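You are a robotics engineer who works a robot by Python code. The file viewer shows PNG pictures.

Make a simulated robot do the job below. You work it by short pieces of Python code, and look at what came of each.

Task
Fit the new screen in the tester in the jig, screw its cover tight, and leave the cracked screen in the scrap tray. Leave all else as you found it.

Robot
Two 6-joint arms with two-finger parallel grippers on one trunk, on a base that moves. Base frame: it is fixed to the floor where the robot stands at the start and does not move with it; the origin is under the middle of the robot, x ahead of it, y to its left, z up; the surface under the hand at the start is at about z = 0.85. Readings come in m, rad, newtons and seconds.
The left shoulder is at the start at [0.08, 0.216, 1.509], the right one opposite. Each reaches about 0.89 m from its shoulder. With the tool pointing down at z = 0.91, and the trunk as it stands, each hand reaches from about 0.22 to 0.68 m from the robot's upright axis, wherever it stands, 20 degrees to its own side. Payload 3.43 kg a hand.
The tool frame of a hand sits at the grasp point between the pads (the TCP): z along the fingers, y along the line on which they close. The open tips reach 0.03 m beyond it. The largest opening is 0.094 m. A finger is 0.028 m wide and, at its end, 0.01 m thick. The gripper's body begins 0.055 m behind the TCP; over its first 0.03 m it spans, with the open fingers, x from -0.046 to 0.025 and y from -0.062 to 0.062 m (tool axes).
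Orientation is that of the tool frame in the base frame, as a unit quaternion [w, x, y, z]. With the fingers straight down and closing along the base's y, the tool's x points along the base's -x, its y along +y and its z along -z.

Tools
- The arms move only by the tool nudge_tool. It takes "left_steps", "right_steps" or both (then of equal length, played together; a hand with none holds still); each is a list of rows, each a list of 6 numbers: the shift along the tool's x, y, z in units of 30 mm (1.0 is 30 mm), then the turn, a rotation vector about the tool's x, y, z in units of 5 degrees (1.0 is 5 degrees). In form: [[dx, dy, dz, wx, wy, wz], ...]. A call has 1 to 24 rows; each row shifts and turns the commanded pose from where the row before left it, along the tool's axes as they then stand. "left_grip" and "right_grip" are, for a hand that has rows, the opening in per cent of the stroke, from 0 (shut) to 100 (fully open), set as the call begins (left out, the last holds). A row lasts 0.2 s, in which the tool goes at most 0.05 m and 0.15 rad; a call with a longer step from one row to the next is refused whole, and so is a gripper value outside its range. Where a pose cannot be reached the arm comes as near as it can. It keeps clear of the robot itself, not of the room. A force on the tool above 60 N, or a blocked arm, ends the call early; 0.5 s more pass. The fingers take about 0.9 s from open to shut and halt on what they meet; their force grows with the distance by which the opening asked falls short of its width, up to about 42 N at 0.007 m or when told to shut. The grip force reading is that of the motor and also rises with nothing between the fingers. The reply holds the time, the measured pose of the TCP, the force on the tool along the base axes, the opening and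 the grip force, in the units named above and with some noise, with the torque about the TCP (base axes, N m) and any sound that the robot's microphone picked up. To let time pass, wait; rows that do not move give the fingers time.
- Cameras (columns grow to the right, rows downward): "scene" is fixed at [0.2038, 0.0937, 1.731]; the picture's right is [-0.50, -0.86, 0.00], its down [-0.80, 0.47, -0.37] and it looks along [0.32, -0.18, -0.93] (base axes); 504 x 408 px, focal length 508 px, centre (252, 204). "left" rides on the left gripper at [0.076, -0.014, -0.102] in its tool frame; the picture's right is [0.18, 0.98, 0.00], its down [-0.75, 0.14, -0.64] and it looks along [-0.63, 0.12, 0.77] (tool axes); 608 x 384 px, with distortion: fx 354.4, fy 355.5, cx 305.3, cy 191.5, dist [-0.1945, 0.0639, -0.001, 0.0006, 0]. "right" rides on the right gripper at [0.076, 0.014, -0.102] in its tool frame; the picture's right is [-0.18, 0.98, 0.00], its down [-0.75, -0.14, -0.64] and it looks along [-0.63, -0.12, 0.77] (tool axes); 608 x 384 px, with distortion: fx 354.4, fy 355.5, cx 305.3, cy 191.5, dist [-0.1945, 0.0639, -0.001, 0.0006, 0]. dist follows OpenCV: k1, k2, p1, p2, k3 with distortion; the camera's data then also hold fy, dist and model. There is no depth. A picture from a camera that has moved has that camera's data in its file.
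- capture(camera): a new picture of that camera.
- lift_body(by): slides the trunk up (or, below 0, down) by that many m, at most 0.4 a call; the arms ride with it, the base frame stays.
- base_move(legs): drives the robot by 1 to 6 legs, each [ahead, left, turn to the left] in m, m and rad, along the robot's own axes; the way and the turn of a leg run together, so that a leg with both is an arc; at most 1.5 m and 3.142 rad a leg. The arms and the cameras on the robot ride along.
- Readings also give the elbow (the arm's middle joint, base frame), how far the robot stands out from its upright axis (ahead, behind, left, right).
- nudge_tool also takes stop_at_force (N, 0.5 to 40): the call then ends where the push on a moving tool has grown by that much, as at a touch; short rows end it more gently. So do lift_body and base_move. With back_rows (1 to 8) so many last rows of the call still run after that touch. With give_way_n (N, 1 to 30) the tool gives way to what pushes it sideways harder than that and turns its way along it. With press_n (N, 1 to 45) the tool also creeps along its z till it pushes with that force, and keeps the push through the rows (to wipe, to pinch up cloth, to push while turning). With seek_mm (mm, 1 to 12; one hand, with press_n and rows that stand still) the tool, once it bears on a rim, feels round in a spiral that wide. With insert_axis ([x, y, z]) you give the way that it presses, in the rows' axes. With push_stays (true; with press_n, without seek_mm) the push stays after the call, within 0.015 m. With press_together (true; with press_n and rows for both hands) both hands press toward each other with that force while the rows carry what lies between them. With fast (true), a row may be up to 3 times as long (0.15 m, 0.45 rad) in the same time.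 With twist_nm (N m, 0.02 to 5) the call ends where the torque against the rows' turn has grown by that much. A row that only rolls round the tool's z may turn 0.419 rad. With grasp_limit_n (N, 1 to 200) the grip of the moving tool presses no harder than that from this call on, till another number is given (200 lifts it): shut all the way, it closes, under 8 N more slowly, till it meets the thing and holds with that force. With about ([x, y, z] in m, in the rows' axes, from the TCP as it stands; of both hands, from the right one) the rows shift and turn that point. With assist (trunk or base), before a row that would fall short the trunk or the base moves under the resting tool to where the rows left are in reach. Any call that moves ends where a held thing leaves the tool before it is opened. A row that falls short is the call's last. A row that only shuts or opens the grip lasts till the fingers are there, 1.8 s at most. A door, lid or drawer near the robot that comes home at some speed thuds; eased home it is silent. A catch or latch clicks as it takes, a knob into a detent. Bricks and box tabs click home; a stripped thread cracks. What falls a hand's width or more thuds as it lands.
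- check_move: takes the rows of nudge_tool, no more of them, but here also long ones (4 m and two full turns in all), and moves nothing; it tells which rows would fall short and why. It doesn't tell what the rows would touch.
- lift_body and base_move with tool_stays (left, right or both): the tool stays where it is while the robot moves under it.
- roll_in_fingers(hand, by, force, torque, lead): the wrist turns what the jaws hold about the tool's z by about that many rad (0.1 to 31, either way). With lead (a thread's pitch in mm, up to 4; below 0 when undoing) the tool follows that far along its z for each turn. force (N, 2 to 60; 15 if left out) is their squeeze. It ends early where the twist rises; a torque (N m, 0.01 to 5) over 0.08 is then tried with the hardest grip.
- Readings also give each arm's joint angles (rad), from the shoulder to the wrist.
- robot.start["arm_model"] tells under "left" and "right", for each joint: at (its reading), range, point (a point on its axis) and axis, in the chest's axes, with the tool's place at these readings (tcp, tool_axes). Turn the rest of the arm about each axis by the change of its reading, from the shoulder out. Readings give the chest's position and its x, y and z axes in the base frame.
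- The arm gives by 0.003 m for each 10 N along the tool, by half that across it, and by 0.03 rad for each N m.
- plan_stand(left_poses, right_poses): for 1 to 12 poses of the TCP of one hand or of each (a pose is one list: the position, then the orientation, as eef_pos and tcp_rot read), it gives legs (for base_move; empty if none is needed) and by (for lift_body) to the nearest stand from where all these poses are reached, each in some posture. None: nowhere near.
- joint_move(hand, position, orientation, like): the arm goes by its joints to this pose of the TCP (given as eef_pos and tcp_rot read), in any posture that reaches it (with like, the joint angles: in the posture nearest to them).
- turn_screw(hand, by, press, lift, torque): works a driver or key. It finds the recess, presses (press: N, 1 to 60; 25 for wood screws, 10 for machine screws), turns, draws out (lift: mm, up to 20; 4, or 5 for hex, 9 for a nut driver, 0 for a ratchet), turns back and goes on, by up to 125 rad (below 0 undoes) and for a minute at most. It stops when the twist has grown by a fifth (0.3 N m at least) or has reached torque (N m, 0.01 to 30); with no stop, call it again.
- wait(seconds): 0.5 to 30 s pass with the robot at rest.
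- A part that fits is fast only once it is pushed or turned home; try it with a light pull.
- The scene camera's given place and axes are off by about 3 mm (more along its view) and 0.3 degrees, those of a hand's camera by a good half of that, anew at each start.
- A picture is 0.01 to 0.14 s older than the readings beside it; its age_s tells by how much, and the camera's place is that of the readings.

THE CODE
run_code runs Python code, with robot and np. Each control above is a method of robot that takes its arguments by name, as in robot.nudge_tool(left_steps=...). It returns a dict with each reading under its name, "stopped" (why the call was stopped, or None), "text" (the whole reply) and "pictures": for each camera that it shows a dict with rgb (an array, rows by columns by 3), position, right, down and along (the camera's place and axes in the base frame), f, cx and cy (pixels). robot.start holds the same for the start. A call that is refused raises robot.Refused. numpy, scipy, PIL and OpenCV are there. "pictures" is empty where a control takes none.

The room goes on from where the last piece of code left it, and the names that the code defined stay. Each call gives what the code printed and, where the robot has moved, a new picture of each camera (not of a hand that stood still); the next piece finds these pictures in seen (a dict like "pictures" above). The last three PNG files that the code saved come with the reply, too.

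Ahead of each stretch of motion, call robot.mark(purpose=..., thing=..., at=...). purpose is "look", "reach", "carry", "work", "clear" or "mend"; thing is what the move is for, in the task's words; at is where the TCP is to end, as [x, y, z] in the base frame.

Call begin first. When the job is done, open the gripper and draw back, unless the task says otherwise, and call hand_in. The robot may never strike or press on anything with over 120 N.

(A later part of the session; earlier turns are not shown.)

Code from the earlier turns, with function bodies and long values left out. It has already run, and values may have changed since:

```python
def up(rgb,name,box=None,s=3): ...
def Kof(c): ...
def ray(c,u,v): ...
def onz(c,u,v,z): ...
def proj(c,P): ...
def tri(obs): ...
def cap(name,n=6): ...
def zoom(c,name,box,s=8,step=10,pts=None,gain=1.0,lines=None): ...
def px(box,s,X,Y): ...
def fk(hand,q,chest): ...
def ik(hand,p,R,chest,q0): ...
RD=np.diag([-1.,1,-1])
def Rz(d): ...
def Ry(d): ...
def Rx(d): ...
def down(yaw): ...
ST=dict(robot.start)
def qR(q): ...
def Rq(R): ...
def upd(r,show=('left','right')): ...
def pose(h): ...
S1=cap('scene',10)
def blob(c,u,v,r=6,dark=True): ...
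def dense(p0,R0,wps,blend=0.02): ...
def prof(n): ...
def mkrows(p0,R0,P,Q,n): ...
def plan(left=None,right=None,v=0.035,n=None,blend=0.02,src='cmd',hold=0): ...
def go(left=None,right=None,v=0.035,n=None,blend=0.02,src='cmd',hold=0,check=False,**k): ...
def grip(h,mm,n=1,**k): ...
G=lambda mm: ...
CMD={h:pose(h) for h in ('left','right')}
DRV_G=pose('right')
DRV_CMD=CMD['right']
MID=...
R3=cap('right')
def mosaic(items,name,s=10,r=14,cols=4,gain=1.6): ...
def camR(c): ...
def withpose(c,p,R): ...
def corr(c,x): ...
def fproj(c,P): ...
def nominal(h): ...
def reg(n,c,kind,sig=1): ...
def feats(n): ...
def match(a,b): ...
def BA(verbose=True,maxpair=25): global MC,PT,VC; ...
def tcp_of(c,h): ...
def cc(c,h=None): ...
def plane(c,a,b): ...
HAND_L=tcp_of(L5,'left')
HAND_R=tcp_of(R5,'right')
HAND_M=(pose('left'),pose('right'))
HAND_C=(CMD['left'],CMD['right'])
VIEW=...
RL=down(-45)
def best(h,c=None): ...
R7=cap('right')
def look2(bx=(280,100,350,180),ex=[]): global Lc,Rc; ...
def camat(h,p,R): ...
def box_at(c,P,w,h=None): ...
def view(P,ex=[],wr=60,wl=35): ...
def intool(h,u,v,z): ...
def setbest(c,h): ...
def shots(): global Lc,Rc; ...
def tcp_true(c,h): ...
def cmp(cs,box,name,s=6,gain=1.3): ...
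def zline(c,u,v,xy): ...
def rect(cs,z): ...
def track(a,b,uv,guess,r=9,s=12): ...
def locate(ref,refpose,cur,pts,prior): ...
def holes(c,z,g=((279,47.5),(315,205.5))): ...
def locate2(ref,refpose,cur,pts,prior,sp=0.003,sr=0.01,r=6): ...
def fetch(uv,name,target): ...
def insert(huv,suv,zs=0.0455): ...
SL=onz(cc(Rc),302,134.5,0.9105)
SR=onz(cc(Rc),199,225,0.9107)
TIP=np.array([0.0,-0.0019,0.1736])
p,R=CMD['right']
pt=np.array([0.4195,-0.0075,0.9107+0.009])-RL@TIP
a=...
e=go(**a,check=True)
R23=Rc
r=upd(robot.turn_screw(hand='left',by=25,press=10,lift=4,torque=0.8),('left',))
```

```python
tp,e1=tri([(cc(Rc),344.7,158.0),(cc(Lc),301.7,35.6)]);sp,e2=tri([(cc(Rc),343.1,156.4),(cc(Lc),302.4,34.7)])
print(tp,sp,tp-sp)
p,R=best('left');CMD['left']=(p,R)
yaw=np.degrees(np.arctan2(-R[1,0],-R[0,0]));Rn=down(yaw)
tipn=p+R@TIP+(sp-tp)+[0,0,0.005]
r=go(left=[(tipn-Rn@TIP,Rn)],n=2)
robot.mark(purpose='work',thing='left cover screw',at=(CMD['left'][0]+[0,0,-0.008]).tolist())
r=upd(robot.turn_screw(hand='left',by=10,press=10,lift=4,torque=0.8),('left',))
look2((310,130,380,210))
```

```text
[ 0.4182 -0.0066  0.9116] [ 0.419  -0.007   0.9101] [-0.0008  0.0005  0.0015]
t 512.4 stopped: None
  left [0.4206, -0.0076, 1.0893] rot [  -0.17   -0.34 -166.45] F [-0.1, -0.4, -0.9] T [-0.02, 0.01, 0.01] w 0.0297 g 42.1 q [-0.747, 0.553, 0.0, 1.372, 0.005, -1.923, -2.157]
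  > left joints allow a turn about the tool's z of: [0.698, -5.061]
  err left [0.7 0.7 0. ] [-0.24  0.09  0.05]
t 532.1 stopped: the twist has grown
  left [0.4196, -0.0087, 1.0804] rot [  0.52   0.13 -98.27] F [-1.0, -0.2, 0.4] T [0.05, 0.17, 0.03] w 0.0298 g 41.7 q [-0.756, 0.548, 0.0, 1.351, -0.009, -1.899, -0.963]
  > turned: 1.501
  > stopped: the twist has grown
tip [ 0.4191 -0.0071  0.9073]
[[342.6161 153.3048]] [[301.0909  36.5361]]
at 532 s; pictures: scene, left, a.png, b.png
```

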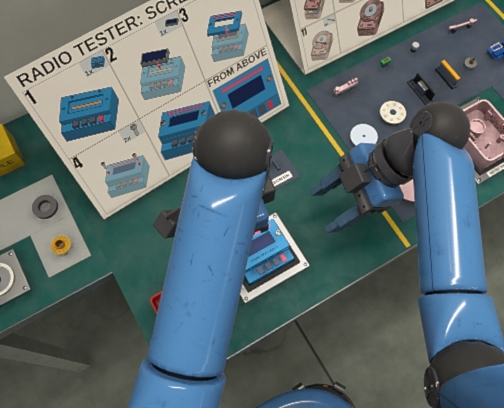

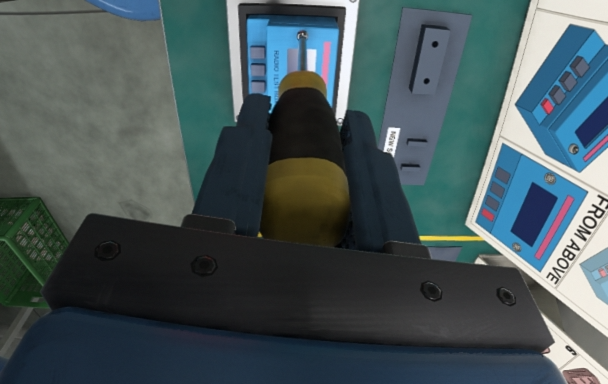

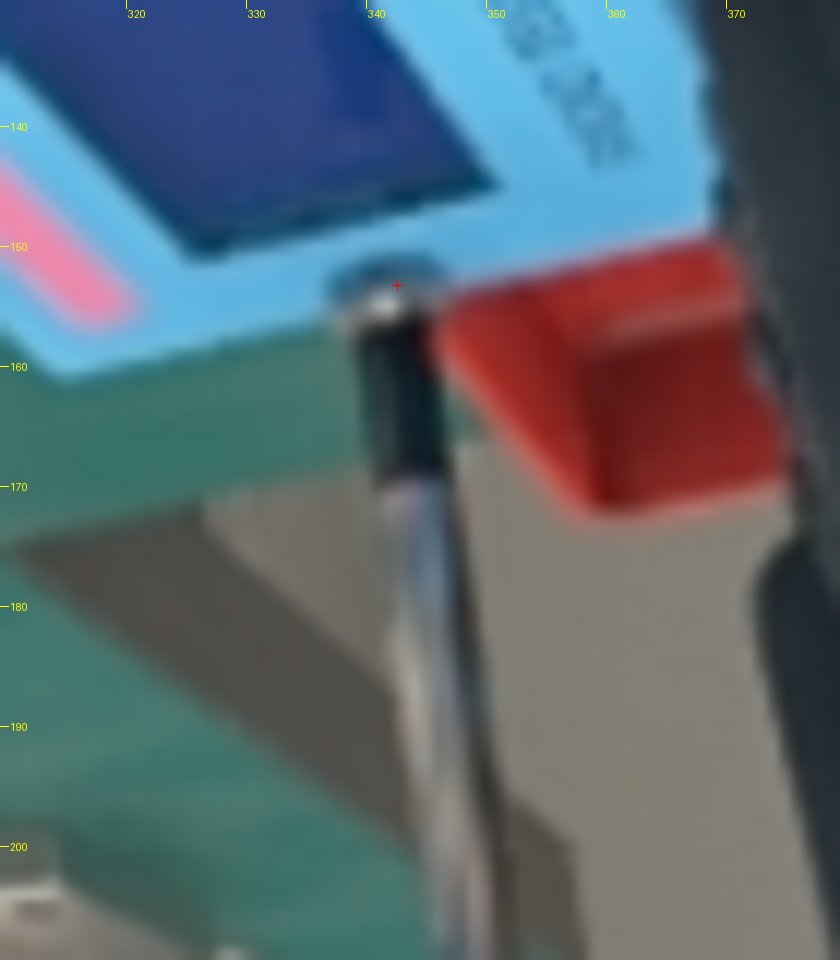

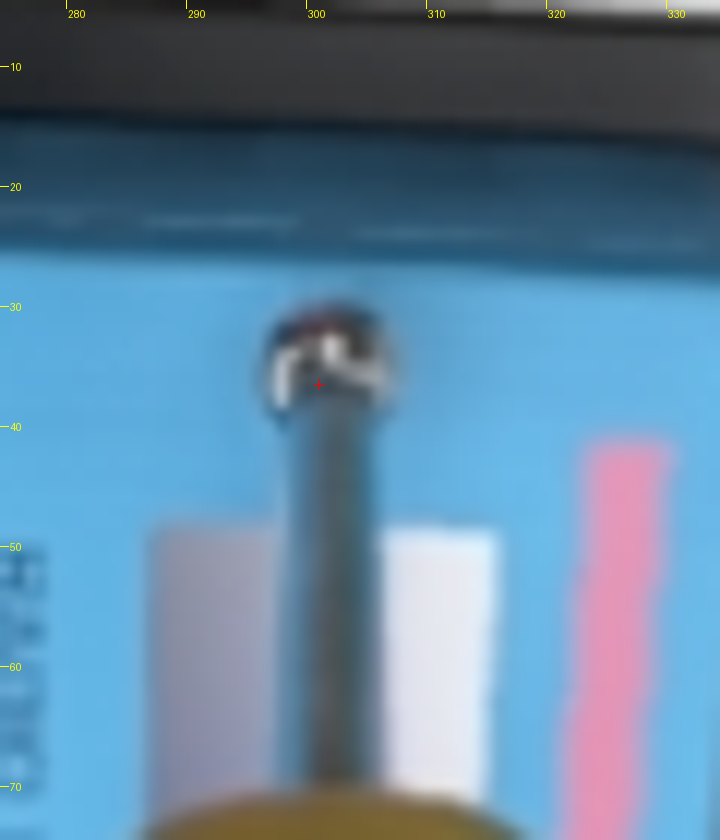

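```python
CMD['left']=best('left');p,R=CMD['left']
pt=np.array([0.4195,-0.0830,0.9107+0.007])-RL@TIP
robot.mark(purpose='reach',thing='right cover screw',at=pt.tolist())
r=go(left=[(p+[0,0,0.015],R),(pt+[0,0,0.005],down(-48)),(pt,RL)],v=0.03,blend=0.008)
look2((280,100,350,180),[SR,SR+[0,0,0.03]])
```

```text
t 534.7 stopped: None
  left [0.4203, -0.0806, 1.0909] rot [ -0.12  -0.71 -45.03] F [0.2, -0.6, -0.1] T [-0.02, -0.01, 0.02] w 0.0297 g 42.0 q [-0.843, 0.712, 0.0, 1.093, -0.003, -1.796, 0.056]
  > left joints allow a turn about the tool's z of: [2.967, -2.793]
  err left [-0.5  1.1 -0.4] [-0.37 -0.59 -0.03]
tip [ 0.4205 -0.0823  0.9178]
[[313.2097 133.3101]
 [313.8491 122.5819]
 [319.1096 164.4791]] [[301.6104  36.5869]
 [299.4243  32.9578]
 [298.8123  44.7044]]
at 535 s; pictures: scene, left, a.png, b.png
```

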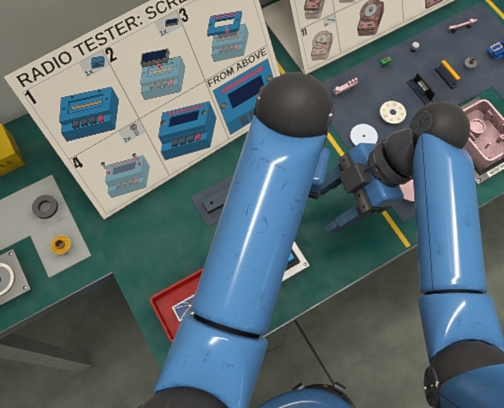

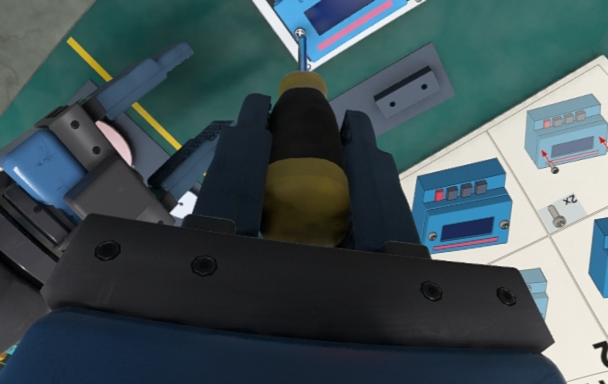

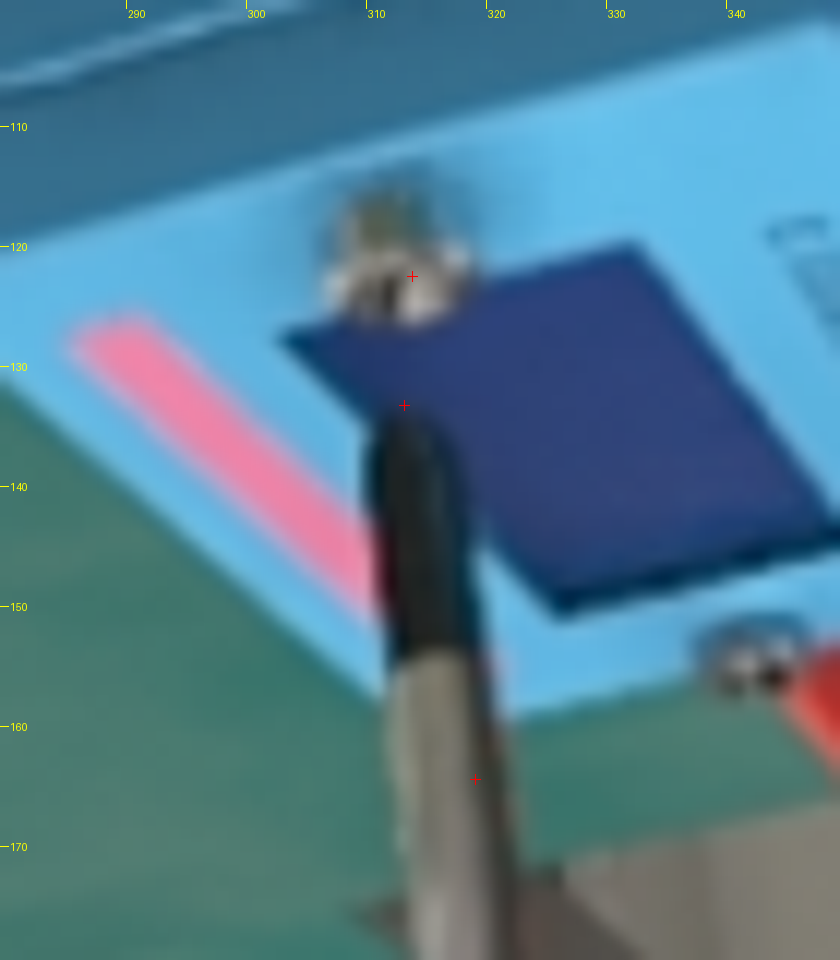

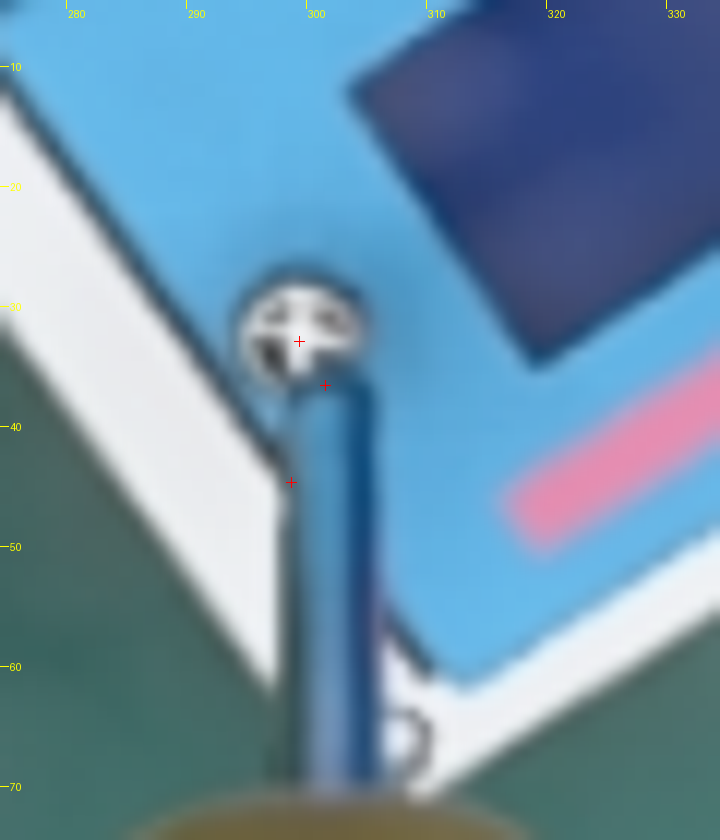

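```python
tp,e1=tri([(cc(Rc),313.2,132.8),(cc(Lc),302.2,34.3)]);sp,e2=tri([(cc(Rc),312.4,124.3),(cc(Lc),299.5,32.7)])
print(tp,sp,tp-sp)
p,R=best('left');TIP=R.T@(tp-p);print(TIP)
pt=CMD['left'][0]+(sp+[0,0,0.005]-tp)
r=go(left=[(pt,RL)],n=1)
robot.mark(purpose='work',thing='right cover screw',at=(pt+[0,0,-0.009]).tolist())
r=upd(robot.turn_screw(hand='left',by=25,press=10,lift=4,torque=0.8),('left',))
look2((280,100,350,180))
```

```text
[ 0.4201 -0.0812  0.9168] [ 0.4192 -0.0832  0.9115] [0.0009 0.0019 0.0053]
[ 0.001  -0.0014  0.1746]
t 535.1 stopped: None
  left [0.4184, -0.0824, 1.0902] rot [ -0.12  -0.47 -45.03] F [1.1, -0.7, -1.0] T [0.02, 0.02, -0.03] w 0.0297 g 41.5 q [-0.846, 0.716, 0.0, 1.086, -0.003, -1.792, 0.058]
  > left joints allow a turn about the tool's z of: [2.967, -2.793]
  err left [-1.6  1.2 -0.8] [-0.28 -0.38 -0.03]
t 595.4 stopped: the twist has grown
  left [0.4182, -0.0827, 1.0805] rot [  0.13  -0.64 -89.19] F [-0.5, 0.5, 0.8] T [0.06, 0.16, 0.03] w 0.0298 g 42.9 q [-0.848, 0.712, 0.0, 1.063, -0.003, -1.763, -0.71]
  > turned: 12.113
  > stopped: the twist has grown
tip [ 0.4188 -0.0832  0.9065]
[[313.371  116.1704]] [[302.8761  34.6014]]
at 595 s; pictures: scene, left, a.png, b.png
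```

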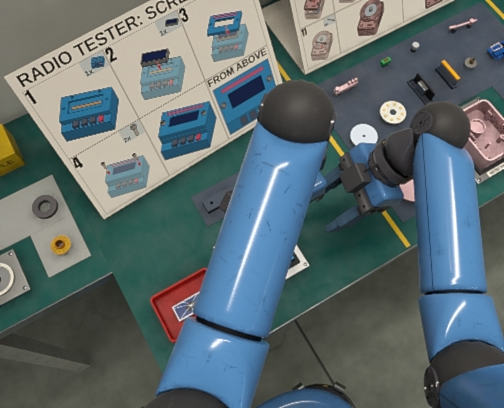

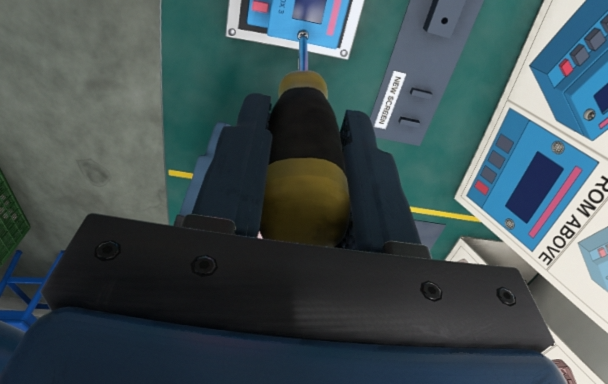

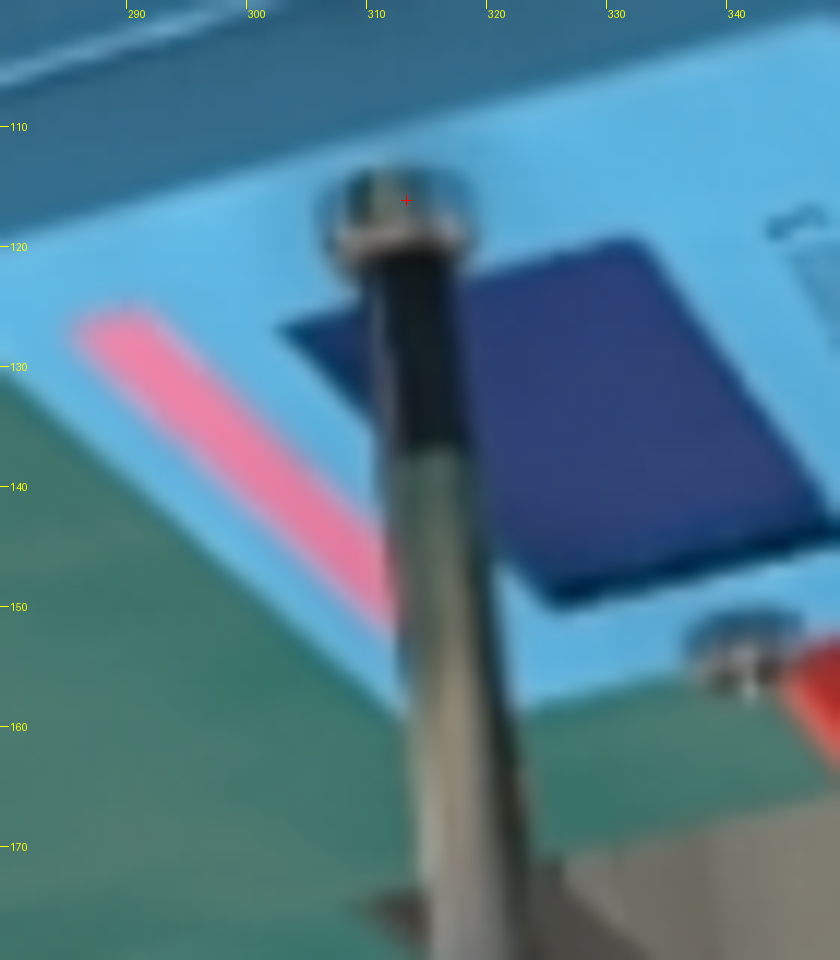

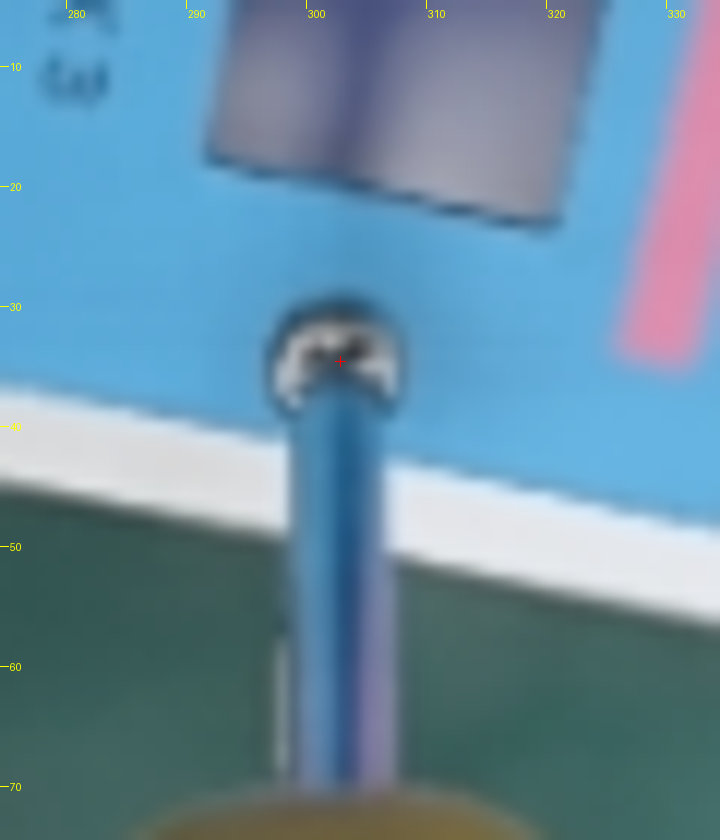

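```python
CMD['left']=best('left');CMD['right']=best('right');p,R=CMD['left']
pl=(HAND_L[0]+HAND_M[0][0])/2;Rl=HAND_C[0][1];pr=(HAND_R[0]+HAND_M[1][0])/2;Rr=HAND_C[1][1]
print(pl,pr)
a=dict(left=[(p+[0,0,0.02],R),(pl,Rl)],right=[(pr-0.065*Rr[:,2],Rr)],blend=0.008)
e=go(**a,check=True);print(np.array([p+R@TIP for p,R in e['left']]))
robot.mark(purpose='carry',thing='screwdriver',at=pl.tolist())
r=go(**a)
shots()
(p1,R1_),(p2,R2_)=best('left'),best('right')
print([R2_.T@(p1+R1_@(TIP*z/TIP[2])-p2) for z in (0.0,0.051,0.17)])
```

```text
[ 0.4795 -0.071   1.1008] [ 0.4662 -0.0838  1.05  ]
12 rows; every row is in reach
[[ 0.4188 -0.0832  0.9148]
 [ 0.4203 -0.0828  0.9263]
 [ 0.4276 -0.081   0.9264]
 [ 0.4349 -0.0792  0.9264]
 [ 0.4422 -0.0773  0.9264]
 [ 0.4494 -0.0753  0.9264]
 [ 0.4566 -0.0733  0.9264]
 [ 0.4637 -0.0713  0.9264]
 [ 0.4707 -0.0692  0.9264]
 [ 0.4777 -0.0671  0.9264]
 [ 0.4823 -0.0656  0.9264]
 [ 0.4846 -0.0649  0.9264]]
t 598.5 stopped: None
  left [0.4795, -0.0716, 1.0992] rot [  3.06  -1.53 -45.93] F [-0.6, -0.3, -0.8] T [0.0, 0.02, 0.0] w 0.0297 g 41.9 q [-0.78, 0.86, 0.0, 0.841, -0.058, -1.695, -0.026]
  right [0.4199, -0.1292, 1.0487] rot [ 35.21 -84.7   34.95] F [0.1, -1.0, 0.0] T [-0.04, -0.04, 0.01] w 0.056 g 0.0 q [0.682, -0.073, 0.0, 1.457, 1.588, -1.468, -1.754]
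  > left joints allow a turn about the tool's z of: [2.967, -2.967]
  > right joints allow a turn about the tool's z of: [4.712, -1.222]
  err left [-0.  -0.6 -1.6] [ 0.11 -0.31 -0.58]
  err right [-0.4  0.6 -1.3] [ 0.06  0.29 -0.1 ]
[array([-0.0513, -0.0005,  0.083 ]), array([-0.0003, -0.0007,  0.0857]), array([ 0.1185, -0.0011,  0.0919])]
at 599 s; pictures: scene, right, left
```

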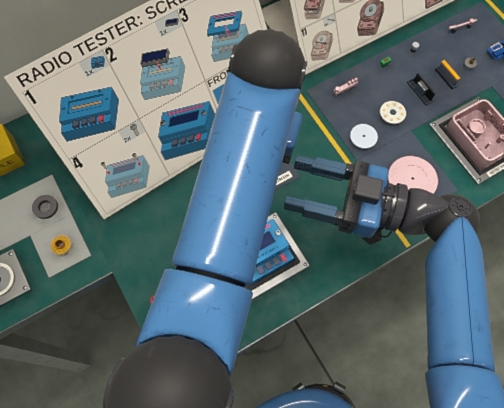

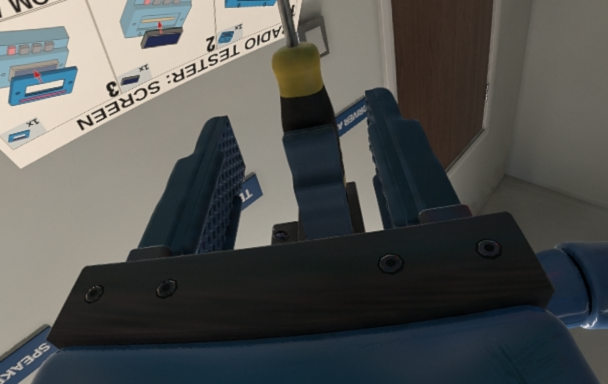

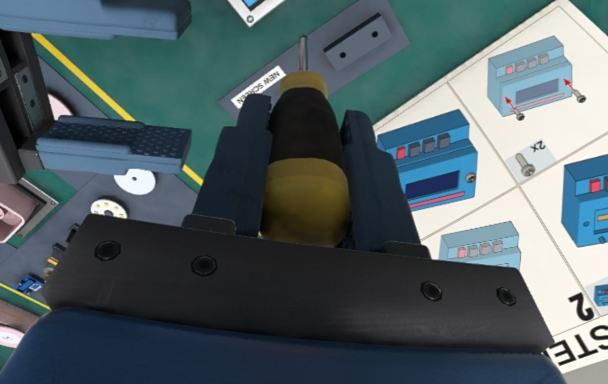

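```python
robot.mark(purpose='reach',thing='screwdriver',at=pr.tolist())
r=go(right=[(pr+Rr@[0,-0.0005,0],Rr)],v=0.02)
r=grip('right',0,1,grasp_limit_n=200)
print(ST['left_force'],ST['left_wrist_torque'])
if 0.024<r['right_gripper_width']<0.034 and r['right_finger_force']>25:
    p,R=CMD['left']
    robot.mark(purpose='clear',thing='screwdriver',at=(p-0.08*R[:,2]).tolist())
    grip('left',56,1)
    r=go(left=[(p-0.08*R[:,2],R)],v=0.03)
shots();cmp([R3,Rc],(190,0,430,250),'a.png',2,1.3)
```

```text
t 599.9 stopped: None
  right [0.4678, -0.0852, 1.0482] rot [ 35.35 -84.74  35.09] F [0.7, 0.2, -1.1] T [0.0, 0.01, 0.03] w 0.056 g 0.0 q [0.483, -0.035, 0.0, 1.419, 1.627, -1.274, -1.763]
  > right joints allow a turn about the tool's z of: [4.712, -1.222]
  err right [ 1.2 -1.1 -1.8] [0.09 0.21 0.08]
t 600.9 stopped: None
  right [0.4658, -0.0845, 1.0488] rot [ 35.21 -84.7   34.95] F [0.1, -0.1, -0.3] T [0.0, -0.07, -0.04] w 0.0282 g 42.0 q [0.483, -0.038, 0.0, 1.421, 1.625, -1.272, -1.761]
  > left_mean force: [-0.29, 0.31, -0.59]
  > right_mean force: [-0.18, -0.16, 0.06]
  > right joints allow a turn about the tool's z of: [4.712, -1.222]
[0.4, -0.7, 0.5] [0.03, 0.04, -0.01]
t 601.9 stopped: None
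  left [0.4792, -0.0707, 1.0991] rot [  2.59  -1.41 -45.79] F [-0.5, -0.4, 0.8] T [0.01, -0.03, 0.02] w 0.0555 g 0.0 q [-0.775, 0.857, 0.0, 0.846, -0.049, -1.698, -0.031]
  > left_mean force: [-0.52, -0.22, 0.21]
  > right_mean force: [0.26, 0.31, 0.27]
  > left joints allow a turn about the tool's z of: [2.967, -2.967]
t 603.0 stopped: None
  left [0.4772, -0.0725, 1.1804] rot [  2.59  -1.41 -45.79] F [0.2, 0.3, -0.6] T [0.02, 0.0, 0.02] w 0.0555 g 0.1 q [-0.782, 0.895, 0.0, 1.026, -0.052, -1.915, -0.035]
  > left joints allow a turn about the tool's z of: [2.967, -2.967]
  err left [ 0.7  1.4 -0.3] [-0.28 -0.02 -0.43]
at 603 s; pictures: scene, right, left, a.png
```

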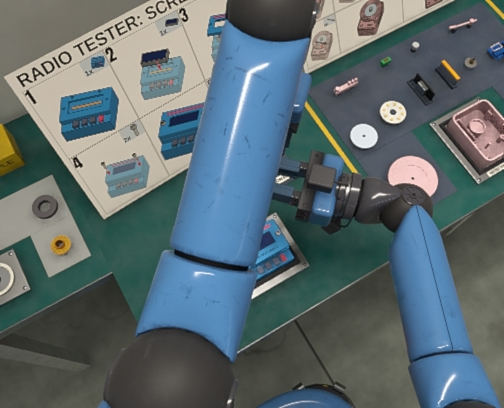

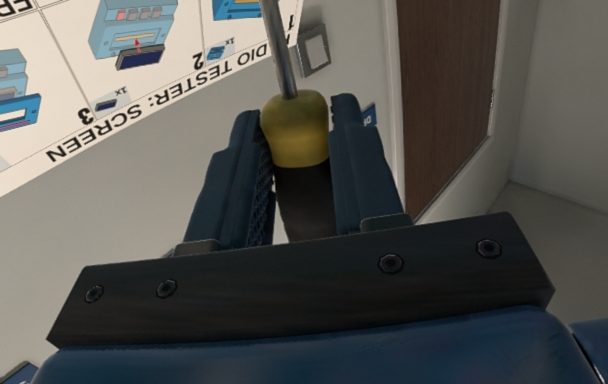

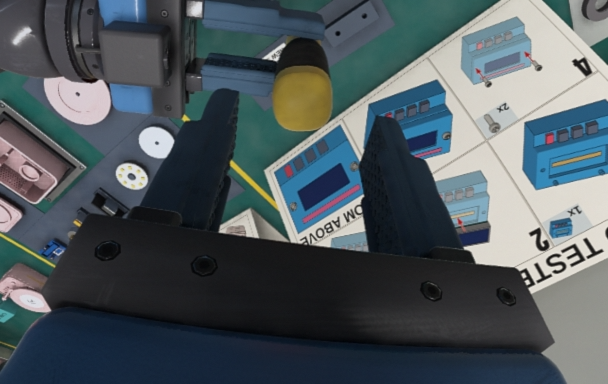

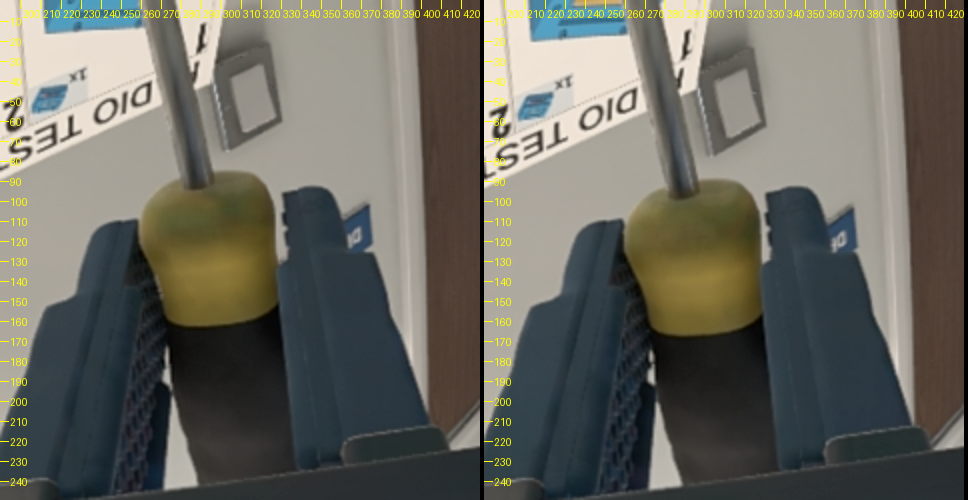

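```python
p,R=CMD['left']
DP,DR=DRV_CMD
a=dict(left=[(p+[0.005,0.08,0],Rz(-46)@Ry(-9)@RD),((0.48,0.2,1.12),Rz(-52)@Ry(-20)@RD)],right=[MID,(DP+[0,0,0.07],DR),(DP+[0,0,0.009],DR)],blend=0.05)
e=go(**a,check=True)
ok='every row' in robot.check_move(**plan(**a)[0])['text']
if ok:
    robot.mark(purpose='carry',thing='screwdriver',at=DP.tolist())
    r=go(**a,left_grip=100)
    r=go(right=[(DP+[0,0,-0.003],DR)],n=5,stop_at_force=3)
    print(best('right')[0],DRV_G[0])
```

```text
20 rows; every row is in reach
t 608.0 stopped: None
  left [0.4796, 0.2006, 1.1178] rot [ -8.94 -18.95 -51.48] F [0.5, 0.5, 0.4] T [0.01, -0.01, 0.02] w 0.0937 g 0.1 q [-0.241, 0.267, 0.0, 1.88, 0.222, -1.859, -0.572]
  right [0.4831, -0.2428, 0.8921] rot [-0.34  0.23 -6.31] F [-0.3, -0.1, -0.4] T [0.01, 0.05, 0.02] w 0.0282 g 41.9 q [0.351, 0.401, 0.0, 0.995, -0.005, -1.395, -0.241]
  > left joints allow a turn about the tool's z of: [2.443, -3.491]
  > right joints allow a turn about the tool's z of: [3.142, -2.618]
  err left [-0.4  0.6 -2.2] [-0.03 -0.36  0.01]
  err right [-0.5  0.1 -1.8] [-0.1   0.24  0.11]
t 609.6 stopped: stopped in row 5 (right hand): the force on the tool changed by as much as was asked; the commanded pose now lies on the row's line, as far along as the tool got
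  right [0.4818, -0.2423, 0.8833] rot [-0.34  0.23 -6.31] F [-0.7, -0.2, 1.0] T [0.01, 0.0, 0.0] w 0.0282 g 42.1 q [0.351, 0.412, 0.0, 0.948, -0.005, -1.36, -0.239]
  > right joints allow a turn about the tool's z of: [3.142, -2.618]
  > stopped in row 5 (right hand): the force on the tool changed by as much as was asked; the commanded pose now lies on the row's line, as far along as the tool got
  err right [-1.8  0.6  1.4] [-0.1   0.24  0.11]
[ 0.4828 -0.2421  0.8845] [ 0.4836 -0.2416  0.8844]
at 610 s; pictures: scene, right, left
```

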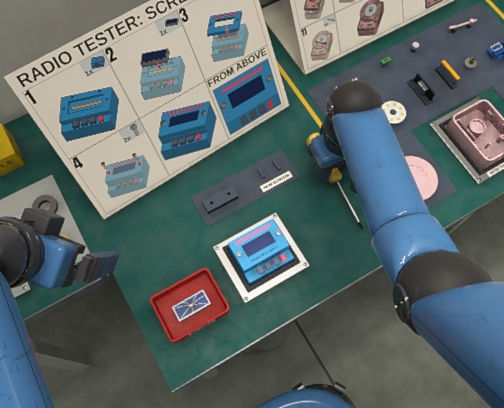

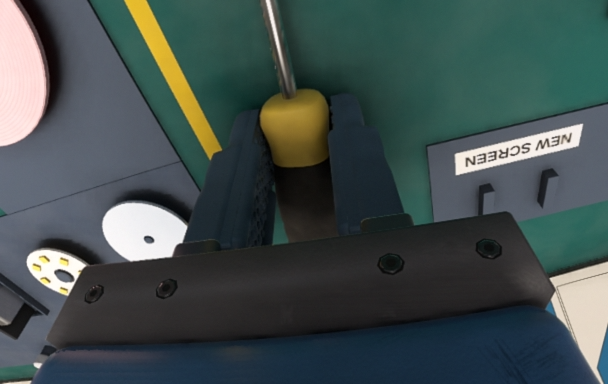

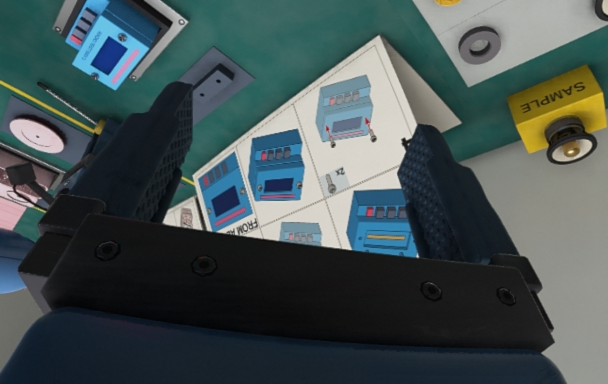

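```python
CMD['right']=best('right');p,R=CMD['right']
end=np.array([0.48,-0.30,1.06])
robot.mark(purpose='clear',thing='screwdriver',at=end.tolist())
grip('right',58,1)
r=go(right=[(p+[0,0,0.09],R),(end,R)],blend=0.04,right_grip=100)
SE=cap('scene',10);shots()
cmp([S1,SE],(0,0,504,408),'a.png',1,1.0)
cmp([S1,SE],(140,120,380,350),'b.png',3,1.0)
zoom(Lc,'c.png',(50,0,190,110),7,10,gain=1.1)
```

```text
t 610.6 stopped: None
  right [0.4841, -0.2425, 0.8827] rot [-0.34  0.23 -6.31] F [0.1, 0.1, 0.5] T [-0.01, 0.03, 0.03] w 0.0581 g 0.0 q [0.351, 0.414, 0.0, 0.946, -0.005, -1.36, -0.239]
  > left_mean force: [0.2, 0.31, -0.15]
  > right_mean force: [-0.86, 0.29, 0.46]
  > right joints allow a turn about the tool's z of: [3.142, -2.618]
t 612.8 stopped: None
  right [0.4812, -0.3023, 1.0577] rot [-0.34  0.23 -6.31] F [0.9, -0.3, 0.3] T [-0.01, -0.01, -0.03] w 0.094 g 0.1 q [0.463, 0.449, 0.0, 1.443, -0.005, -1.892, -0.354]
  > right joints allow a turn about the tool's z of: [3.316, -2.618]
  err right [ 1.2 -2.3 -2.3] [-0.03  0.12  0.  ]
at 613 s; pictures: scene, right, a.png, b.png, c.png
```

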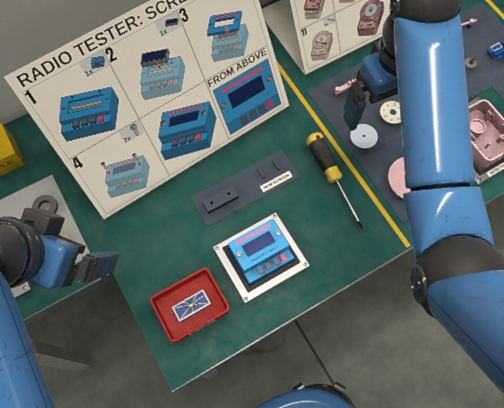

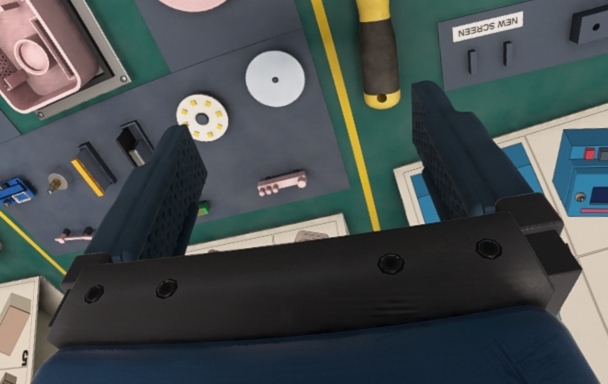

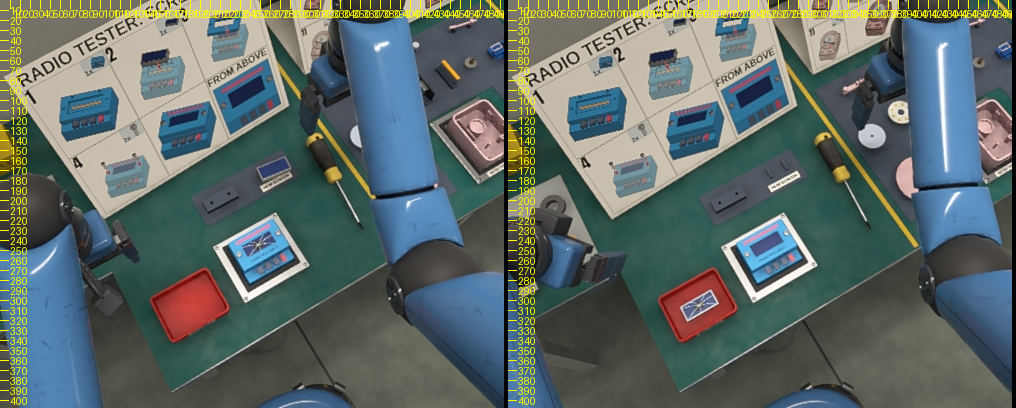

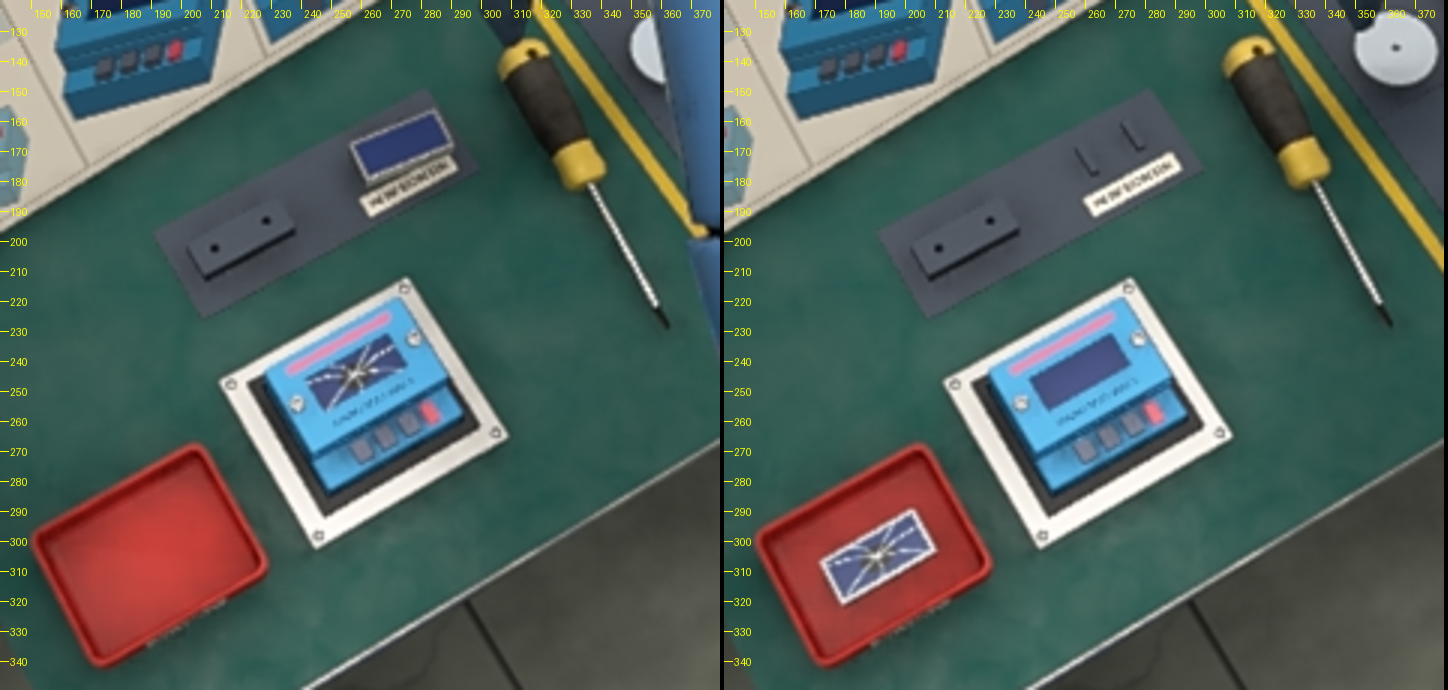

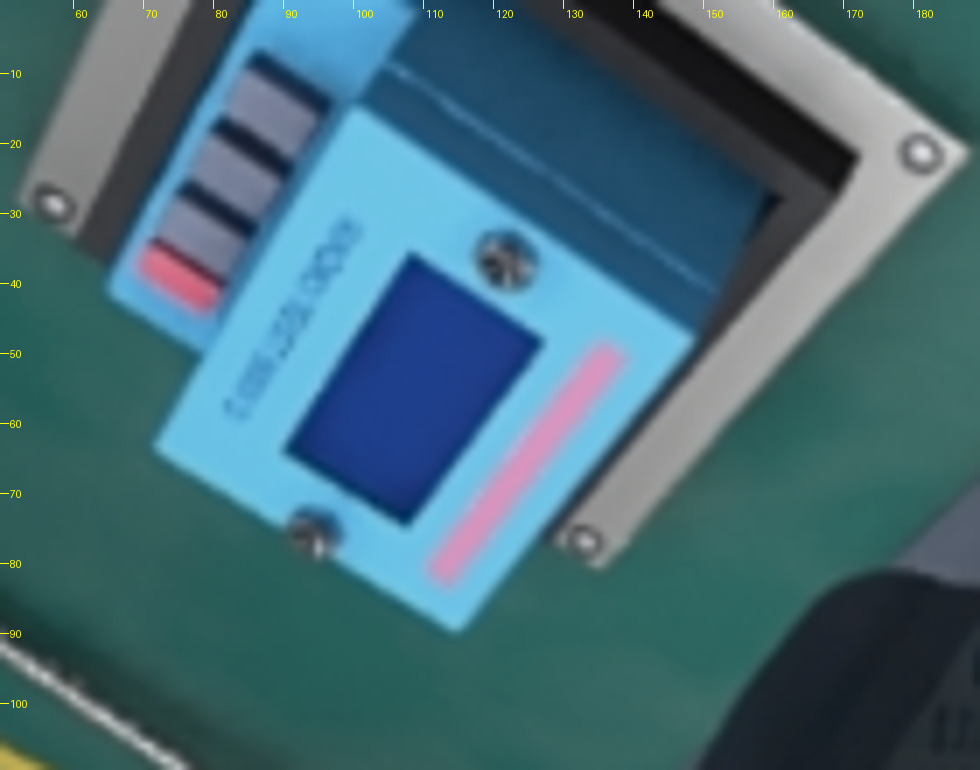

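Request:
hand_in()

```text
Handed in.
```

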